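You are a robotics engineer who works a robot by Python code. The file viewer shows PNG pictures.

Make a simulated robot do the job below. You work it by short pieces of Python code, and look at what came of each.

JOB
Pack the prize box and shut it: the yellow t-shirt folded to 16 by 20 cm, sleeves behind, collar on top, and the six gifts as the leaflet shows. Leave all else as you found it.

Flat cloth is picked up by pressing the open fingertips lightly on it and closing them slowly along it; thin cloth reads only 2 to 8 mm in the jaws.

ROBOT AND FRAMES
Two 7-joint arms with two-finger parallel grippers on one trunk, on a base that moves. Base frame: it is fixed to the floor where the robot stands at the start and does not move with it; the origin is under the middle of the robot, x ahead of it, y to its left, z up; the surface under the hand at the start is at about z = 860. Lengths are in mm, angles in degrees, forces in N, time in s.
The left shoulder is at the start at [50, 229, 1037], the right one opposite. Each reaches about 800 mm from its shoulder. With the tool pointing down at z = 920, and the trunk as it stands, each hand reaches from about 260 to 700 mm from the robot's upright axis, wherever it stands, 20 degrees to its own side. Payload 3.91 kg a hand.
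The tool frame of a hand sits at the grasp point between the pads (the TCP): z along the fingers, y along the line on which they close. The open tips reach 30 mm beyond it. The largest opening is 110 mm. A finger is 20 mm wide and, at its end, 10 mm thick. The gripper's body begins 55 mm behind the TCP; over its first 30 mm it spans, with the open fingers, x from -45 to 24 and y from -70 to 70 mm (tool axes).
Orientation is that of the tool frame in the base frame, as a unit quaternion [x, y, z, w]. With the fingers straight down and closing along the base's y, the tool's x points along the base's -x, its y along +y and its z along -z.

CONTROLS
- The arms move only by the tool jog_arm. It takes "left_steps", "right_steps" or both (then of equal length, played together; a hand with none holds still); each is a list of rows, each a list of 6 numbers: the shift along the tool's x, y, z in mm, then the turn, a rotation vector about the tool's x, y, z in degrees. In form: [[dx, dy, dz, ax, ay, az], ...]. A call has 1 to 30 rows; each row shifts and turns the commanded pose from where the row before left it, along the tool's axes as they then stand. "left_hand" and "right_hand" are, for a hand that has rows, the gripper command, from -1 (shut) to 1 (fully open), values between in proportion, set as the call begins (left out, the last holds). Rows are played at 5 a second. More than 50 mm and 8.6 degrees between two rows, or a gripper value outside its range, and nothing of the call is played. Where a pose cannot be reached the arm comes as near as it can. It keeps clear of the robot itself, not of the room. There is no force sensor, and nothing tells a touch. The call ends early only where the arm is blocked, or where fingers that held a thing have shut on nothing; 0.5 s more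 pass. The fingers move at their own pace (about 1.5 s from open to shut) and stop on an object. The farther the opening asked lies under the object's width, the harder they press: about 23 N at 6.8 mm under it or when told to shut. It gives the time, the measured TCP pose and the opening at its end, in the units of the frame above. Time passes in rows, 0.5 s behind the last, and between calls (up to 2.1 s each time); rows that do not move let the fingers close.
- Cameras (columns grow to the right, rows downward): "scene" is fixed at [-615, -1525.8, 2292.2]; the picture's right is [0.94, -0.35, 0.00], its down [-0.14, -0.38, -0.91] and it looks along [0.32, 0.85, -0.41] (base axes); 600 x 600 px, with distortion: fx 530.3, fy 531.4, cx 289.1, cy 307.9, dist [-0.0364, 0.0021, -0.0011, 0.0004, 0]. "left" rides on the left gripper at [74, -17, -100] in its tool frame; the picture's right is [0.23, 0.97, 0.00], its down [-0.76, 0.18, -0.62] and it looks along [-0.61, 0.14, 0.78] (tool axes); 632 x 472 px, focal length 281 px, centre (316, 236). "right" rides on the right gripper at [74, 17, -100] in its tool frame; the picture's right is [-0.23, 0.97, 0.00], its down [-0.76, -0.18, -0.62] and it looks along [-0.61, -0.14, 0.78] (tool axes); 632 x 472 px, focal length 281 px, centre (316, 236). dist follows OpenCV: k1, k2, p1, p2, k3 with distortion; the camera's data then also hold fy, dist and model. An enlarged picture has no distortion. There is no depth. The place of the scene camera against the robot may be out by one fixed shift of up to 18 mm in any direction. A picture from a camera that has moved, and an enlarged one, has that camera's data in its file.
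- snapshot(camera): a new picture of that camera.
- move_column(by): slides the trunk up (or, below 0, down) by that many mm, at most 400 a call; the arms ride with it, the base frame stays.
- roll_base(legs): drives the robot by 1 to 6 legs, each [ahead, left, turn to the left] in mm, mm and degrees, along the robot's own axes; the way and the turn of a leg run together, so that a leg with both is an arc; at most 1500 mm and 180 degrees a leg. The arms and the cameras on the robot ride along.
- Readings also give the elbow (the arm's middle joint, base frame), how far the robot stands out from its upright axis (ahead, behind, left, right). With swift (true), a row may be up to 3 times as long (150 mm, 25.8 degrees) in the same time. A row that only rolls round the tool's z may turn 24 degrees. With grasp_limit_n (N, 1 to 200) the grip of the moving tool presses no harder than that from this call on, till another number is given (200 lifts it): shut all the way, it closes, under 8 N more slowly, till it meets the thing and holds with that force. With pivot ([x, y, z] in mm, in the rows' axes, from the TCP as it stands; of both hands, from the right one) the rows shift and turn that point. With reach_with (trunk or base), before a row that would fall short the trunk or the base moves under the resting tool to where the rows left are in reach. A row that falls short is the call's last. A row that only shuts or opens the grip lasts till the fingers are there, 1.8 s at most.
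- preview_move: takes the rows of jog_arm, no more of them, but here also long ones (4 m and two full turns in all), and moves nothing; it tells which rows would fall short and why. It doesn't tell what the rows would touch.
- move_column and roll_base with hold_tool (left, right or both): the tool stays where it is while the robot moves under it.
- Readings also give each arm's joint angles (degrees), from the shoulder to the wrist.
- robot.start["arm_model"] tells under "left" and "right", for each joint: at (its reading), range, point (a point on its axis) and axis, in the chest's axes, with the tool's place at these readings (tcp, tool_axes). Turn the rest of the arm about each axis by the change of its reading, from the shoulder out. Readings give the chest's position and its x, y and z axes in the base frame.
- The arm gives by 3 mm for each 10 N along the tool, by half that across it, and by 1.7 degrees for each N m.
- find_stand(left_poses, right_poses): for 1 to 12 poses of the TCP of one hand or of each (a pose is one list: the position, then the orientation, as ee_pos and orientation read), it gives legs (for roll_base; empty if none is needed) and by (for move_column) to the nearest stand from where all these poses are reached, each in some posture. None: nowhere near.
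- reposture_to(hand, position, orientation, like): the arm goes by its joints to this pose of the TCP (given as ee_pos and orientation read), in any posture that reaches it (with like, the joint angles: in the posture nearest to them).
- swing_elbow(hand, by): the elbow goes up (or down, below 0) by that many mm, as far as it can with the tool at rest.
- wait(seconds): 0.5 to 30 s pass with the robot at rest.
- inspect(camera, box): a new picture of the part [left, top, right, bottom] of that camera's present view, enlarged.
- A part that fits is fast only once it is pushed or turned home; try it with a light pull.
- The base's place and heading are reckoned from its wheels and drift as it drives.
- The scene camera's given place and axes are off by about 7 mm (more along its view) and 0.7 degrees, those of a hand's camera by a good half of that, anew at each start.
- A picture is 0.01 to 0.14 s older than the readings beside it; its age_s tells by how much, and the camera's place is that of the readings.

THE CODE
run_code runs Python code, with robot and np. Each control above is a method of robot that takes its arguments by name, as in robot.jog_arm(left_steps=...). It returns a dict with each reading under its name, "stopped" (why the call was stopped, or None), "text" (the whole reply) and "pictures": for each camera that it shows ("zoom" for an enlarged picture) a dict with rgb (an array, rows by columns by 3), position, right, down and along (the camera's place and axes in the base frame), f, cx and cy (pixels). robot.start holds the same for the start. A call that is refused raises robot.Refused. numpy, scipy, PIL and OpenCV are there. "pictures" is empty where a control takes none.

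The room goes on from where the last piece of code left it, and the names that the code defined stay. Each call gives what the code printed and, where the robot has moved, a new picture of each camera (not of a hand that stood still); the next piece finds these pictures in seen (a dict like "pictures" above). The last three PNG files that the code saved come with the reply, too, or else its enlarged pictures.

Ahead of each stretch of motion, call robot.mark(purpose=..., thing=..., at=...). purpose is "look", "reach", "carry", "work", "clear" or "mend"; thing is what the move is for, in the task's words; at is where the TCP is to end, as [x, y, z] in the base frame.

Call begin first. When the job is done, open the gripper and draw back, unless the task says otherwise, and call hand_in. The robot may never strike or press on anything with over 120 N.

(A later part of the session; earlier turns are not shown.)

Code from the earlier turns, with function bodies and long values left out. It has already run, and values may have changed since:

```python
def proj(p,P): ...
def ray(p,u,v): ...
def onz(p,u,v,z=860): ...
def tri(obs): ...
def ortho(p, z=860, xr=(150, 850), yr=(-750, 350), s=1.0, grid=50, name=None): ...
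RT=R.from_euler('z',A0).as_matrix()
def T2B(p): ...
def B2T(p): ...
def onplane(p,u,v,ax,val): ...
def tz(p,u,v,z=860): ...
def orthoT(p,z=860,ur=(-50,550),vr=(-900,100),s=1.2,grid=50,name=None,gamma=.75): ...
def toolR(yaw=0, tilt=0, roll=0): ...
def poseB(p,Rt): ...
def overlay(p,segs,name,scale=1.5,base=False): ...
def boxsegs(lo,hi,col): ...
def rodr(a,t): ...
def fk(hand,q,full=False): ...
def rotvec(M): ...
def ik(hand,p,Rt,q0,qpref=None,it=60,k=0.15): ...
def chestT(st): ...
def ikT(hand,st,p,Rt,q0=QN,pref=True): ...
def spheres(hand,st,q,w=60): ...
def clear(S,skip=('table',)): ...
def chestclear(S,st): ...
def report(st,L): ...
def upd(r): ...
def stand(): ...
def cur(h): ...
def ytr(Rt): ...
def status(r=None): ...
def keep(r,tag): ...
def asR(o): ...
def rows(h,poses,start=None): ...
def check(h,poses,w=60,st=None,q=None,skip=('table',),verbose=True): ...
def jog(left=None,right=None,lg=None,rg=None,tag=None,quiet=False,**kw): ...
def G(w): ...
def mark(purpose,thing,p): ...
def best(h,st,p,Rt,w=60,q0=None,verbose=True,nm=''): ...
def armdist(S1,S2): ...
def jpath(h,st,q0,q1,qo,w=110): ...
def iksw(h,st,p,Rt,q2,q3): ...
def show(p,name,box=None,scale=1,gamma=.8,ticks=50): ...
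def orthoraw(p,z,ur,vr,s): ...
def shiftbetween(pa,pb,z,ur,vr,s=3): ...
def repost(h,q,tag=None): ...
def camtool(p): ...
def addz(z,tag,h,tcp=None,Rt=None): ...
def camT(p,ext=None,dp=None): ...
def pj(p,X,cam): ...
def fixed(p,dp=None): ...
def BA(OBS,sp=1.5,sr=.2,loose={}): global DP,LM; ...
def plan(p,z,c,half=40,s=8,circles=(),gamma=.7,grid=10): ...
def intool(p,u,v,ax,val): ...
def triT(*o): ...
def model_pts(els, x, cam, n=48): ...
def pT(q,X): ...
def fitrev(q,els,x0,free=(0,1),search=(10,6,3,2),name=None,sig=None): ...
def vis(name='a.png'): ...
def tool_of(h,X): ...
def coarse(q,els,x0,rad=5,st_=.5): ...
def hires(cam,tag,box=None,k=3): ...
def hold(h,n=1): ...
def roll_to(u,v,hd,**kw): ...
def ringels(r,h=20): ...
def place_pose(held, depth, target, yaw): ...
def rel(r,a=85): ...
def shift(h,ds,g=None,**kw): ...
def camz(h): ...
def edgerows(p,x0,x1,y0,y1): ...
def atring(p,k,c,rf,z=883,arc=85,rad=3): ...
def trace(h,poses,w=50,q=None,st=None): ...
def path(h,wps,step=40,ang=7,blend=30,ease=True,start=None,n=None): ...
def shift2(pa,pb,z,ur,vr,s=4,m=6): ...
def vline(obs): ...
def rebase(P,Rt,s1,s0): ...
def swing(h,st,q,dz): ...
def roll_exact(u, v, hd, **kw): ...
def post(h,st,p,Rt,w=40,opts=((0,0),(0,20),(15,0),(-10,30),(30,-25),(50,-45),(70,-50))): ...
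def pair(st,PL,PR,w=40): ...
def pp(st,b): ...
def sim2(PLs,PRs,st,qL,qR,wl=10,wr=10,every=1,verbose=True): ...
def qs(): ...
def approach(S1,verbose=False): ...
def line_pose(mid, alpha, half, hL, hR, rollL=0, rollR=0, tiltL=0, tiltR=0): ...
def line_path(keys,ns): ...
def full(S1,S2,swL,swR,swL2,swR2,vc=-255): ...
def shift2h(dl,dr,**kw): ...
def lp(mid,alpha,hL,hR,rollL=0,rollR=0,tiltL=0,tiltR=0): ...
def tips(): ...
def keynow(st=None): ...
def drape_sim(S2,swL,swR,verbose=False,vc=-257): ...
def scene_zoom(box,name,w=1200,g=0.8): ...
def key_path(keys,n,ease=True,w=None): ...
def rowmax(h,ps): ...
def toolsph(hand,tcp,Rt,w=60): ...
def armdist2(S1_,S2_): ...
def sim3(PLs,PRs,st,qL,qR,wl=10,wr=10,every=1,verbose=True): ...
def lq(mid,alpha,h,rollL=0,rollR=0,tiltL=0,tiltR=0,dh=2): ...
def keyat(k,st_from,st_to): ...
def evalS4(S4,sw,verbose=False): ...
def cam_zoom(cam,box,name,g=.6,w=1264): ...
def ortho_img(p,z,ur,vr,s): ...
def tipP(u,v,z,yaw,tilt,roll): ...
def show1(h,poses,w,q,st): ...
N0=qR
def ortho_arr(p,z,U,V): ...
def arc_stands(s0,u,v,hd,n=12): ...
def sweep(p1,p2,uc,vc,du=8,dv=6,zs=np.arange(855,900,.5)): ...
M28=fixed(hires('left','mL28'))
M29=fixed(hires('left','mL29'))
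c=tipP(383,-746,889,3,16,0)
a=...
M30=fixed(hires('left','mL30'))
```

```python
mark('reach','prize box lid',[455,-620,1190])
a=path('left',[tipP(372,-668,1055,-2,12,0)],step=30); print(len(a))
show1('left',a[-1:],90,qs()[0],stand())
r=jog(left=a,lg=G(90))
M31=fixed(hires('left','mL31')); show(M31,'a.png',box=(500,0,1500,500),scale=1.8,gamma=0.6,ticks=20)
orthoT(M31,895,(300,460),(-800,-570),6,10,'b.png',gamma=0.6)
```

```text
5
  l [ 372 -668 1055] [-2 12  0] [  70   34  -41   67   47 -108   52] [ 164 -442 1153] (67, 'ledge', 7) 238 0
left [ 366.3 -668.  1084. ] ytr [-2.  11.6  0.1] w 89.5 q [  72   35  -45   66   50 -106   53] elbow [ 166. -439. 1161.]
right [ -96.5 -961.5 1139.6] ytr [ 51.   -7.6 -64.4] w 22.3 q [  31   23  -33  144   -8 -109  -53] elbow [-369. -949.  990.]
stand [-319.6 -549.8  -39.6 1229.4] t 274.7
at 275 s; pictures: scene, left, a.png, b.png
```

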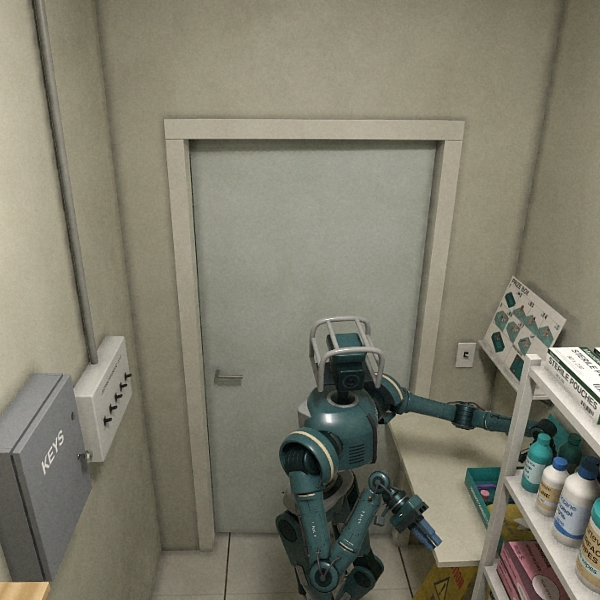

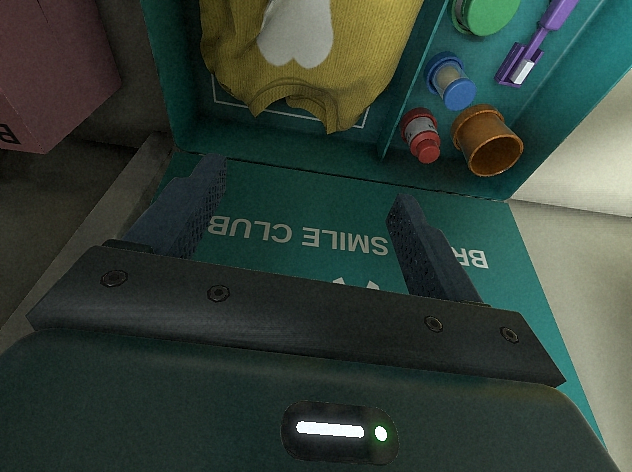

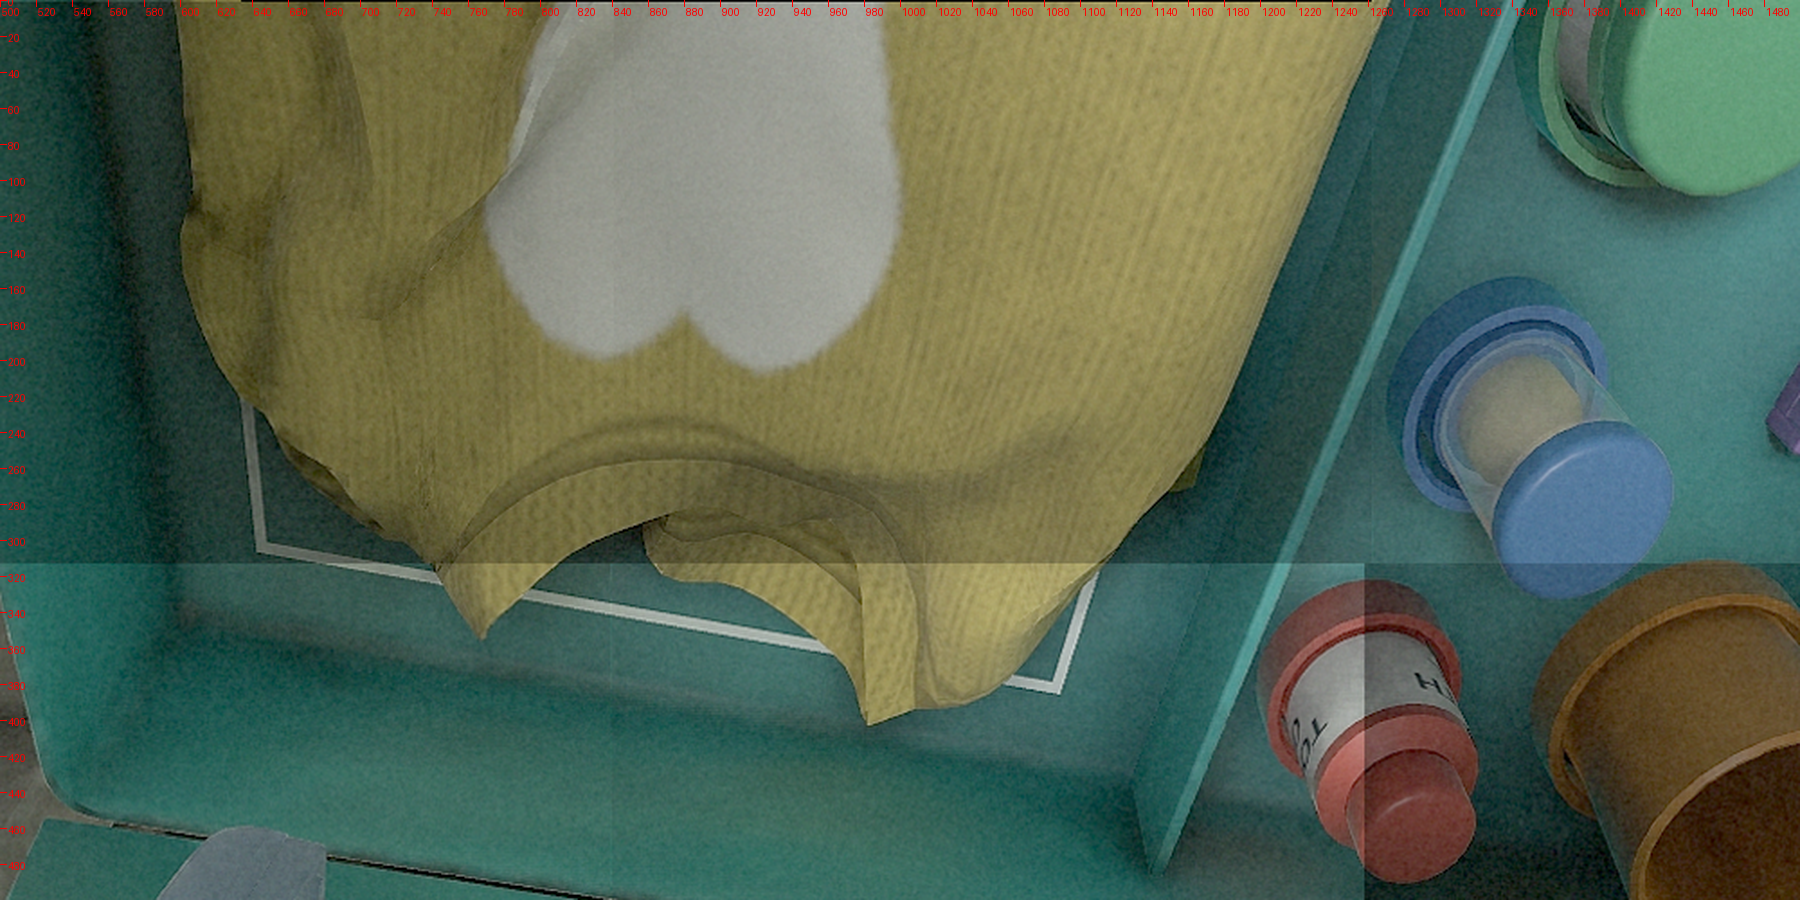

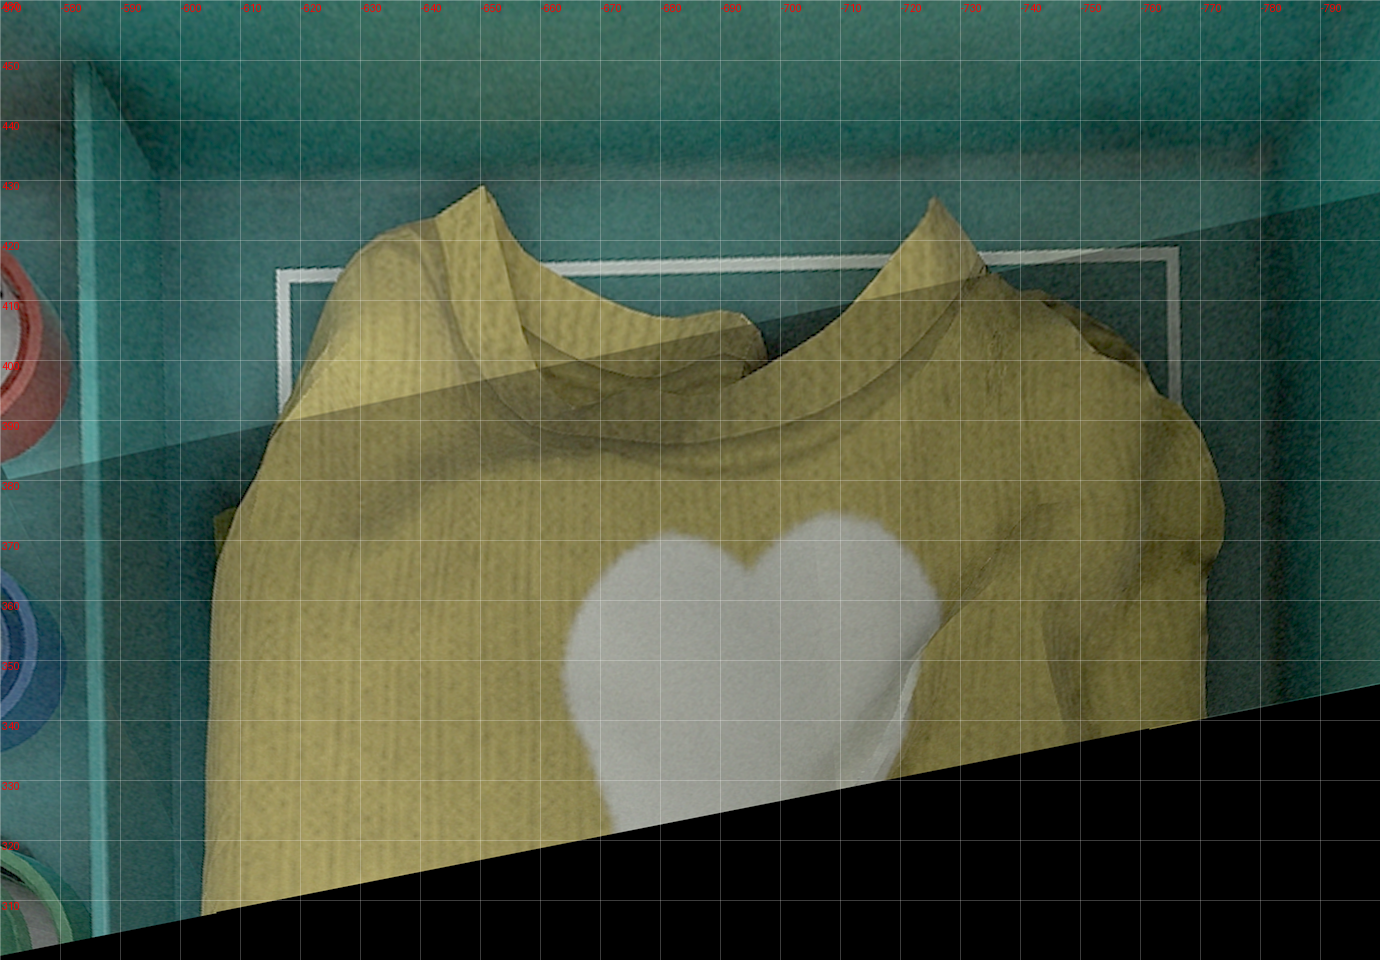

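```python
for k,(a_,b_) in {'tooth notch':((945,557),(881,173)),'collar front':((930,613),(872,254)),'R bump':((706,535),(600,132)),'R notch':((718,511),(607,104)),'back collar kink':((918,645),(858,296)),'outline R':((724,639),(642,306)),'lobe L':((978,580),(925,207)),'lobe R':((902,576),(835,200)),'wrinkle':((868,508),(782,96))}.items():
    print(k,triT((M30,*a_),(M31,*b_)))
# left edge: tangent rays from two cameras at u~340
print('cams',B2T(M30['position']).round(),B2T(M31['position']).round(),B2T(M29['position']).round())
def edge_v(p,z,u,side):
    U,V=np.meshgrid(np.arange(u-2,u+2,.5),np.arange(-570,-800,-.25),indexing='ij'); im=ortho_arr(p,z,U,V).astype(float).mean(0)
    y=(im[:,0]>1.25*im[:,2])&(im[:,0]>0.85*im[:,1])&(im[:,1]>0.8*im[:,0])&(V[0]<-592); i=np.where(y)[0]
    return float(V[0,i[0]]),float(V[0,i[-1]])
for u in (250,280,310,340,370):
    print(u,[(z,edge_v(M30,z,u,0)) for z in (878,890,900,910)])
for u in (340,370):
    print('M31',u,[(z,edge_v(M31,z,u,0)) for z in (878,890,900,910)])
```

```text
tooth notch (array([ 365.7, -694.2,  892.2]), array([0.4, 0.4]))
collar front (array([ 390.3, -694.8,  888.5]), array([0.2, 0.2]))
R bump (array([ 367.7, -770.9,  903. ]), array([0.1, 0.1]))
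R notch (array([ 362.4, -769.7,  896.3]), array([0.9, 0.9]))
back collar kink (array([ 402.3, -697.3,  892.5]), array([0.1, 0.1]))
outline R (array([ 432.7, -773.9,  868.1]), array([0.9, 0.9]))
lobe L (array([ 373.6, -680.7,  888.7]), array([0.2, 0.2]))
lobe R (array([ 375.7, -707.1,  892. ]), array([0.1, 0.1]))
wrinkle (array([ 350.1, -721.8,  899.5]), array([0.9, 0.9]))
cams [ 231. -705. 1146.] [ 273. -681. 1168.] [ 279. -779. 1009.]
250 [(878, (-594.75, -773.0)), (890, (-599.5, -770.25)), (900, (-603.5, -767.75)), (910, (-607.5, -765.25))]
280 [(878, (-593.5, -771.25)), (890, (-598.75, -768.5)), (900, (-603.0, -766.0)), (910, (-607.25, -764.0))]
310 [(878, (-595.0, -772.5)), (890, (-600.0, -769.75)), (900, (-604.5, -767.5)), (910, (-608.75, -765.5))]
340 [(878, (-596.5, -774.5)), (890, (-601.5, -771.5)), (900, (-605.75, -768.5)), (910, (-610.0, -766.0))]
370 [(878, (-597.0, -774.5)), (890, (-602.25, -773.75)), (900, (-608.0, -771.75)), (910, (-614.0, -768.0))]
M31 340 [(878, (-599.75, -760.25)), (890, (-603.25, -772.5)), (900, (-606.25, -769.25)), (910, (-609.25, -765.75))]
M31 370 [(878, (-601.25, -776.75)), (890, (-605.0, -774.75)), (900, (-607.75, -772.0)), (910, (-613.0, -768.75))]
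at 275 s; pictures: none, as the robot has not moved
```

```python
n_=np.array([np.cos(np.radians(9)),0,-np.sin(np.radians(9))]); 
def onlid(p,x,y):
    o=B2T(p['position']); d=RT.T@ray(p,x,y); t=((np.array([450,0,935])-o)@n_)/(d@n_); return (o+t*d).round(1)
for px in [(570,777),(608,762),(617,880),(657,868),(481,458),(990,330)]: print(px,onlid(N0,*px))
a=path('left',[tipP(385,-645,1125,-3,42,0),tipP(415,-622,1183,0,72,0)],step=40,ang=8); print(len(a))
show1('left',a[::2]+a[-1:],90,qs()[0],stand())
```

```text
(570, 777) [ 491.6 -641.2 1197.4]
(608, 762) [ 488.6 -642.  1178.8]
(617, 880) [ 491.6 -581.1 1197.8]
(657, 868) [ 488.5 -579.3 1178. ]
(481, 458) [ 488.1 -789.8 1175.7]
(990, 330) [ 450.2 -786.7  936.6]
10
  l [ 374 -665 1063] [-2 16  0] [  71   37  -45   71   49 -106   54] [ 167 -429 1160] (65, 'ledge', 7) 245 0
  l [ 380 -655 1095] [-3 29  0] [  70   42  -47   85   42 -103   59] [ 167 -398 1159] (73, 'lid2', 19) 259 0
  l [ 389 -643 1130] [-3 45  0] [ 68  47 -49  96  33 -99  63] [ 166 -371 1160] (79, 'lid2', 19) 269 0
  l [ 404 -631 1160] [-1 60  0] [ 67  51 -52 102  20 -95  67] [ 163 -351 1161] (66, 'lid3', 19) 263 0
  l [ 413 -623 1179] [ 0 70  0] [ 66  53 -54 104  10 -92  70] [ 161 -341 1160] (60, 'lid3', 19) 259 0
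  l [ 415 -622 1183] [ 0 72  0] [ 66  53 -55 105   9 -91  71] [ 160 -339 1160] (59, 'lid3', 19) 259 0
at 275 s; pictures: none, as the robot has not moved
```

```python
a=path('left',[tipP(390,-645,1125,-3,44,0),tipP(440,-616,1185,0,76,0)],step=40,ang=8); print(len(a))
check('left',a,90)
r=jog(left=a)
M32=fixed(hires('left','lid0')); show(M32,'a.png',scale=0.95,gamma=0.7)
```

```text
11
left rows 11 clear (36, 'lid3', 19, 10) ikerr 0.0 chest 245 margin 9 q_end [ 65.  54. -55. 101.   4. -85.  72.]
left [ 410.5 -615.9 1192.3] ytr [ 0.  76.4 -0.1] w 89.5 q [ 64  54 -54 101   4 -85  72] elbow [ 157. -334. 1156.]
right [ -96.5 -961.6 1139.5] ytr [ 51.   -7.6 -64.4] w 22.3 q [  31   23  -33  144   -8 -109  -53] elbow [-369. -949.  990.]
stand [-319.6 -549.8  -39.6 1229.5] t 277.3
at 277 s; pictures: scene, left, a.png
```

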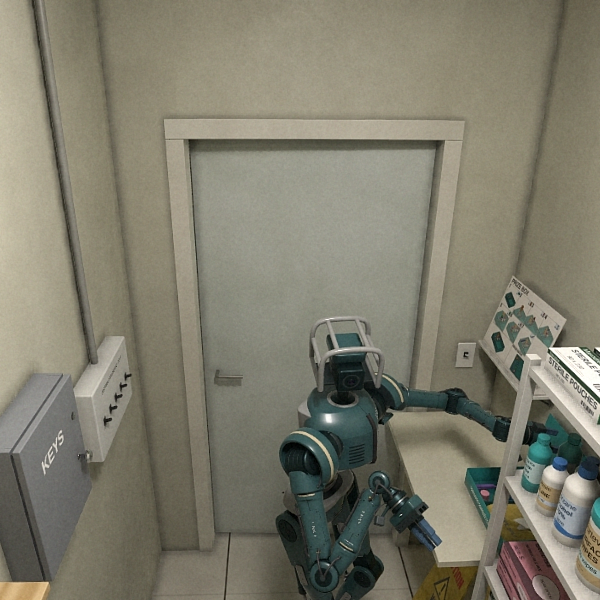

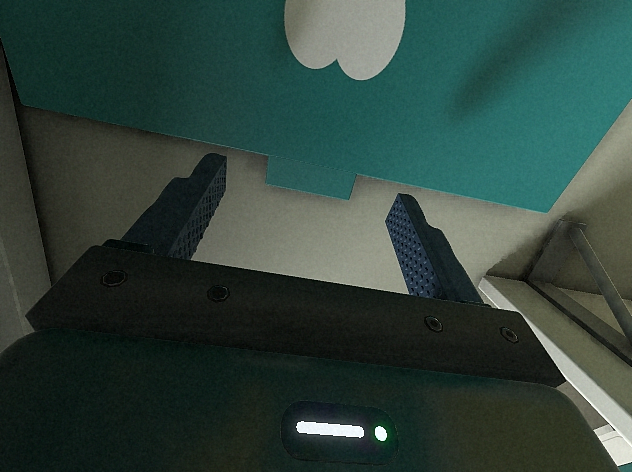

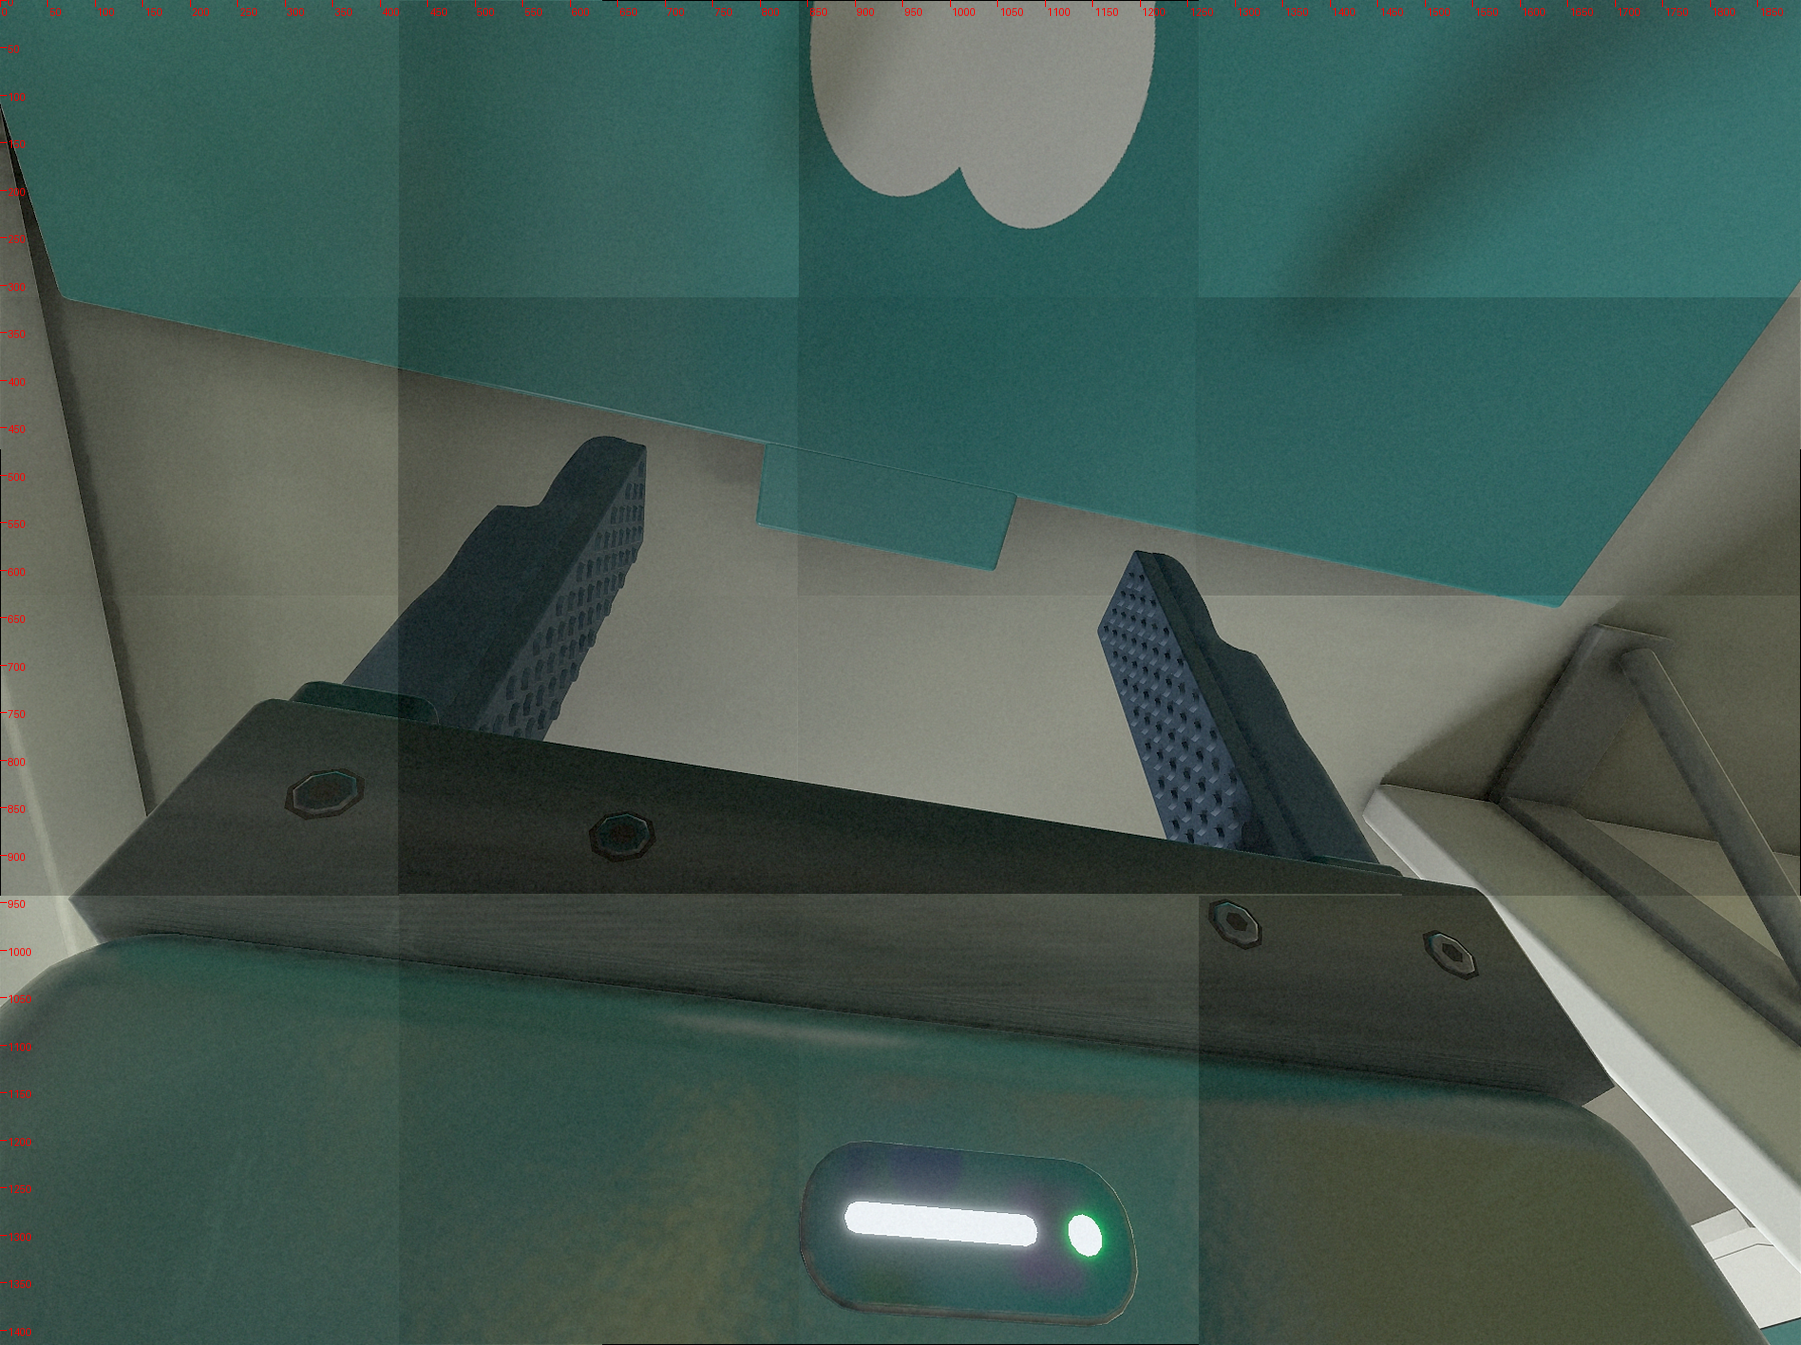

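```python
status()
M33=fixed(hires('left','M33'))
show(M33,'a.png')
```

```text
left [ 410.5 -615.9 1192.3] ytr [ 0.  76.4 -0.1] w 89.5 q [ 64  54 -54 101   4 -85  72] elbow [ 157. -334. 1156.]
right [ -96.5 -961.6 1139.5] ytr [ 51.   -7.6 -64.4] w 22.3 q [  31   23  -33  144   -8 -109  -53] elbow [-369. -949.  990.]
stand [-319.6 -549.8  -39.6 1229.5] t 277.3
at 277 s; pictures: a.png
```

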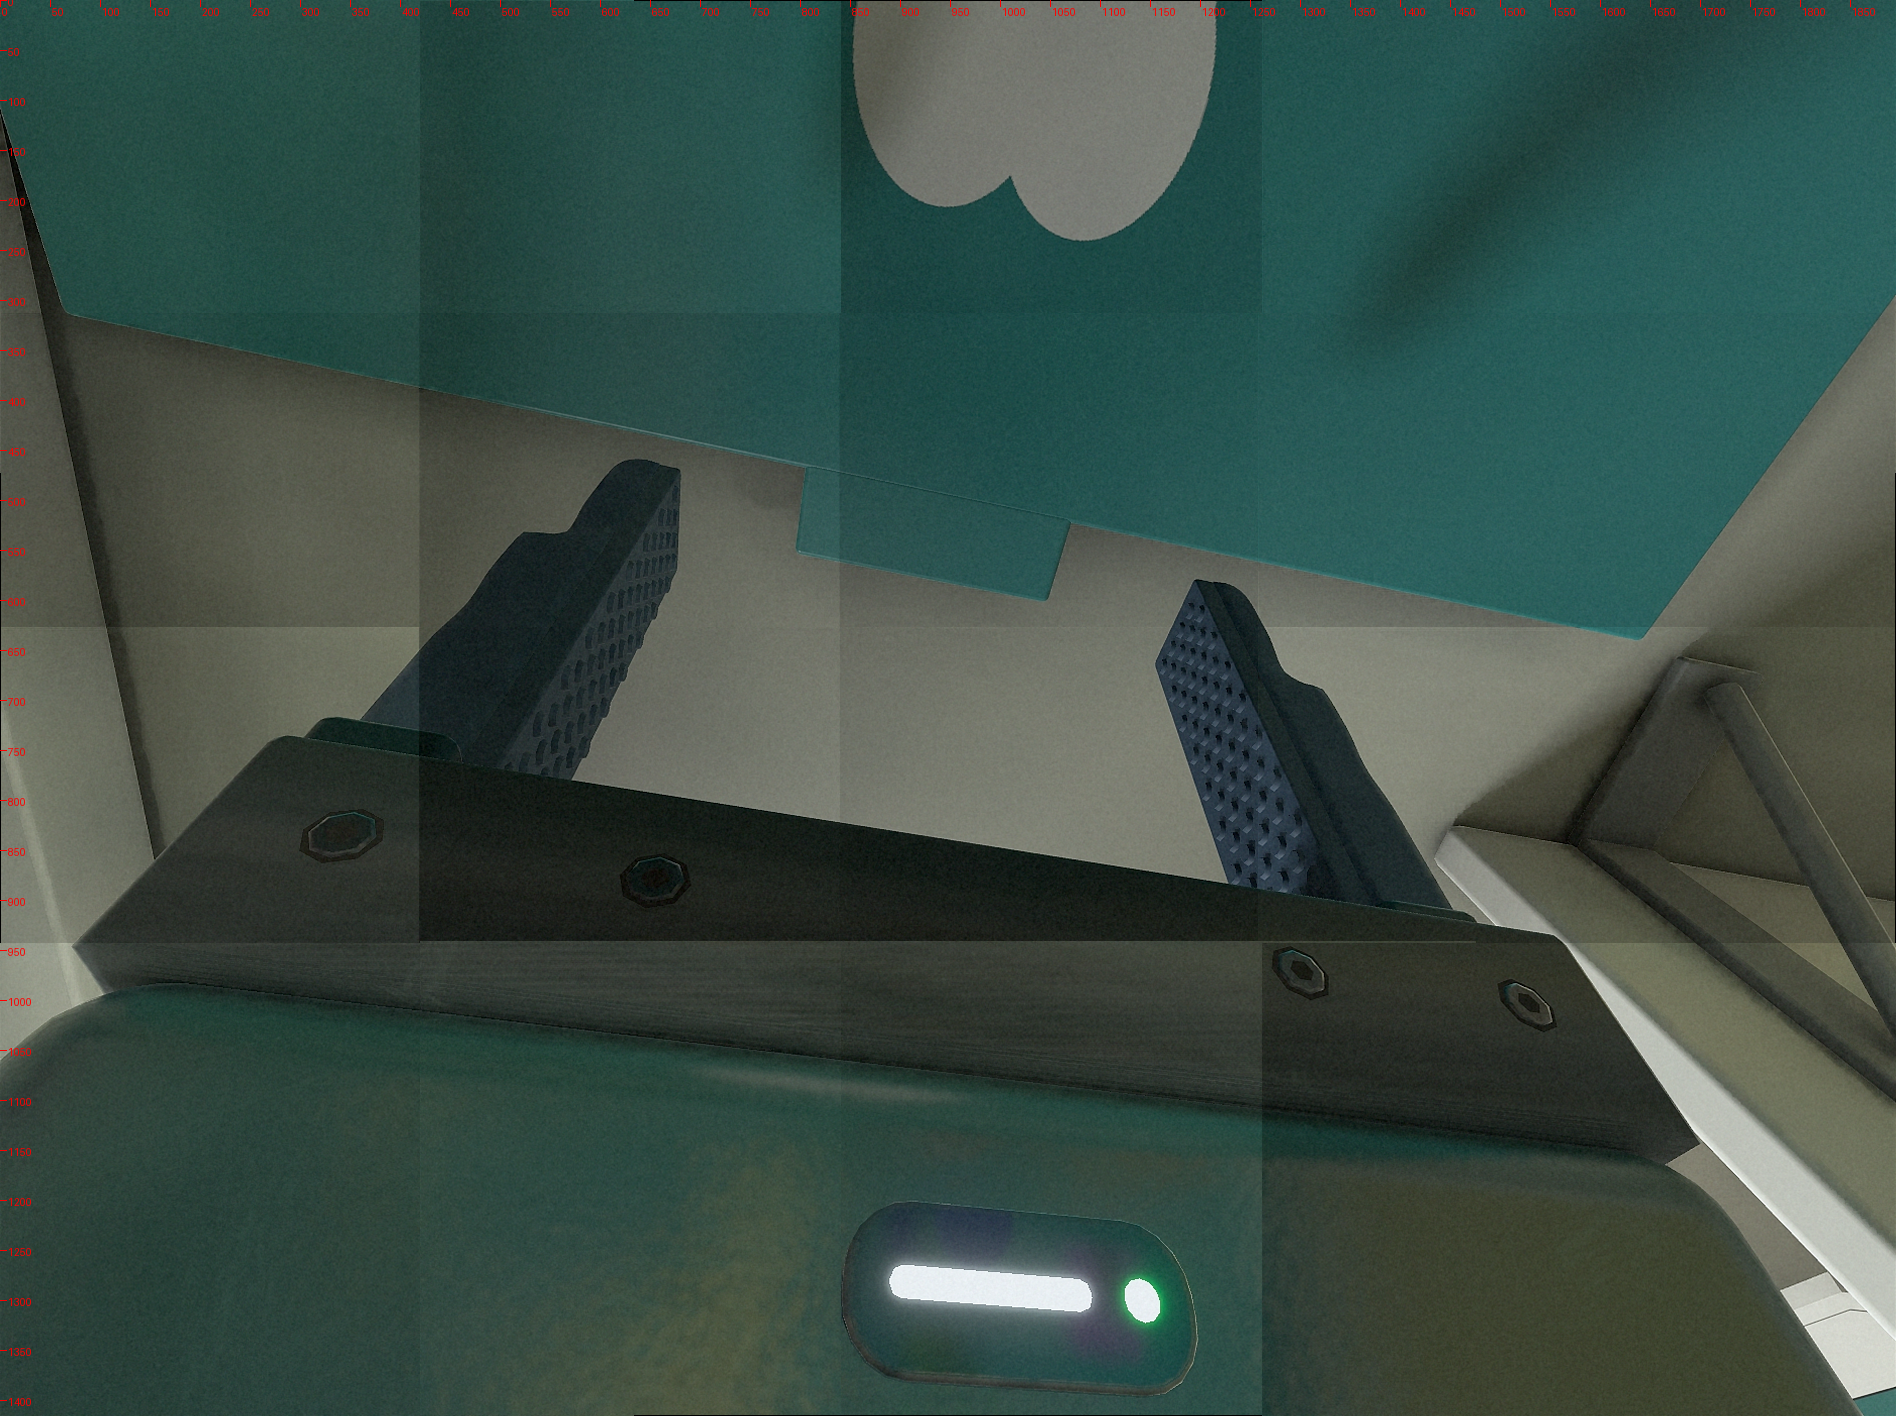

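```python
pts=[(797,550),(1046,600),(806,467),(1070,521),(66,313),(1642,638)]
for p in pts: print(p,onlid(M33,*p))
for p in [(570,777),(617,880),(608,762),(657,868)]: print('N0',p,onlid(N0,*p))
print('cam',B2T(M33['position']),B2T(N0['position']))
for a,b in [((797,550),(570,777)),((1046,600),(617,880)),((806,467),(608,762)),((1070,521),(657,868)),((797,550),(617,880)),((1046,600),(570,777))]:
    print(a,b,triT((M33,*a),(N0,*b)))
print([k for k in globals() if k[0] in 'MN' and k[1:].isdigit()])
show(N0,'a.png')
show(M31,'b.png')
z=scene_zoom((400,230,520,350),'c.png')
```

```text
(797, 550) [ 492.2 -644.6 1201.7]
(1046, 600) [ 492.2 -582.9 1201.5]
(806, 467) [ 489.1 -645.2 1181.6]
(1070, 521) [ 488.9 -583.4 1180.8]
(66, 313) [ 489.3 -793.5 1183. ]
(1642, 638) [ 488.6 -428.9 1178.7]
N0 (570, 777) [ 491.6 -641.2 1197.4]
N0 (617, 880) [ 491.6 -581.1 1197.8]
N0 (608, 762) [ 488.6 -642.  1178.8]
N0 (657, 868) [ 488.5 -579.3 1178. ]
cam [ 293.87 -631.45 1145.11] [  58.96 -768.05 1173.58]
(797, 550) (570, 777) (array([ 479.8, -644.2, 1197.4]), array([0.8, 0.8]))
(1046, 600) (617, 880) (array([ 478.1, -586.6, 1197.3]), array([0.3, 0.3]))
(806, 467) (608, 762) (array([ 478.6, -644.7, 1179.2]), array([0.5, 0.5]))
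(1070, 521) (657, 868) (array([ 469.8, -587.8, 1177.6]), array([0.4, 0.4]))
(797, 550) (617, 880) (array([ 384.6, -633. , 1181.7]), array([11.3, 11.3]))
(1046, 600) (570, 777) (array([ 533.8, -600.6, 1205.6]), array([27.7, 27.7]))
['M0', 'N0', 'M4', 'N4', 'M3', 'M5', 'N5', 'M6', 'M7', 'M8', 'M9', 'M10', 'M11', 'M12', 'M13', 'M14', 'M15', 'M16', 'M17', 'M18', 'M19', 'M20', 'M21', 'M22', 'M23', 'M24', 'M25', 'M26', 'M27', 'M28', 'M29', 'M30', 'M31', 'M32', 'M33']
at 277 s; pictures: a.png, b.png, c.png
```

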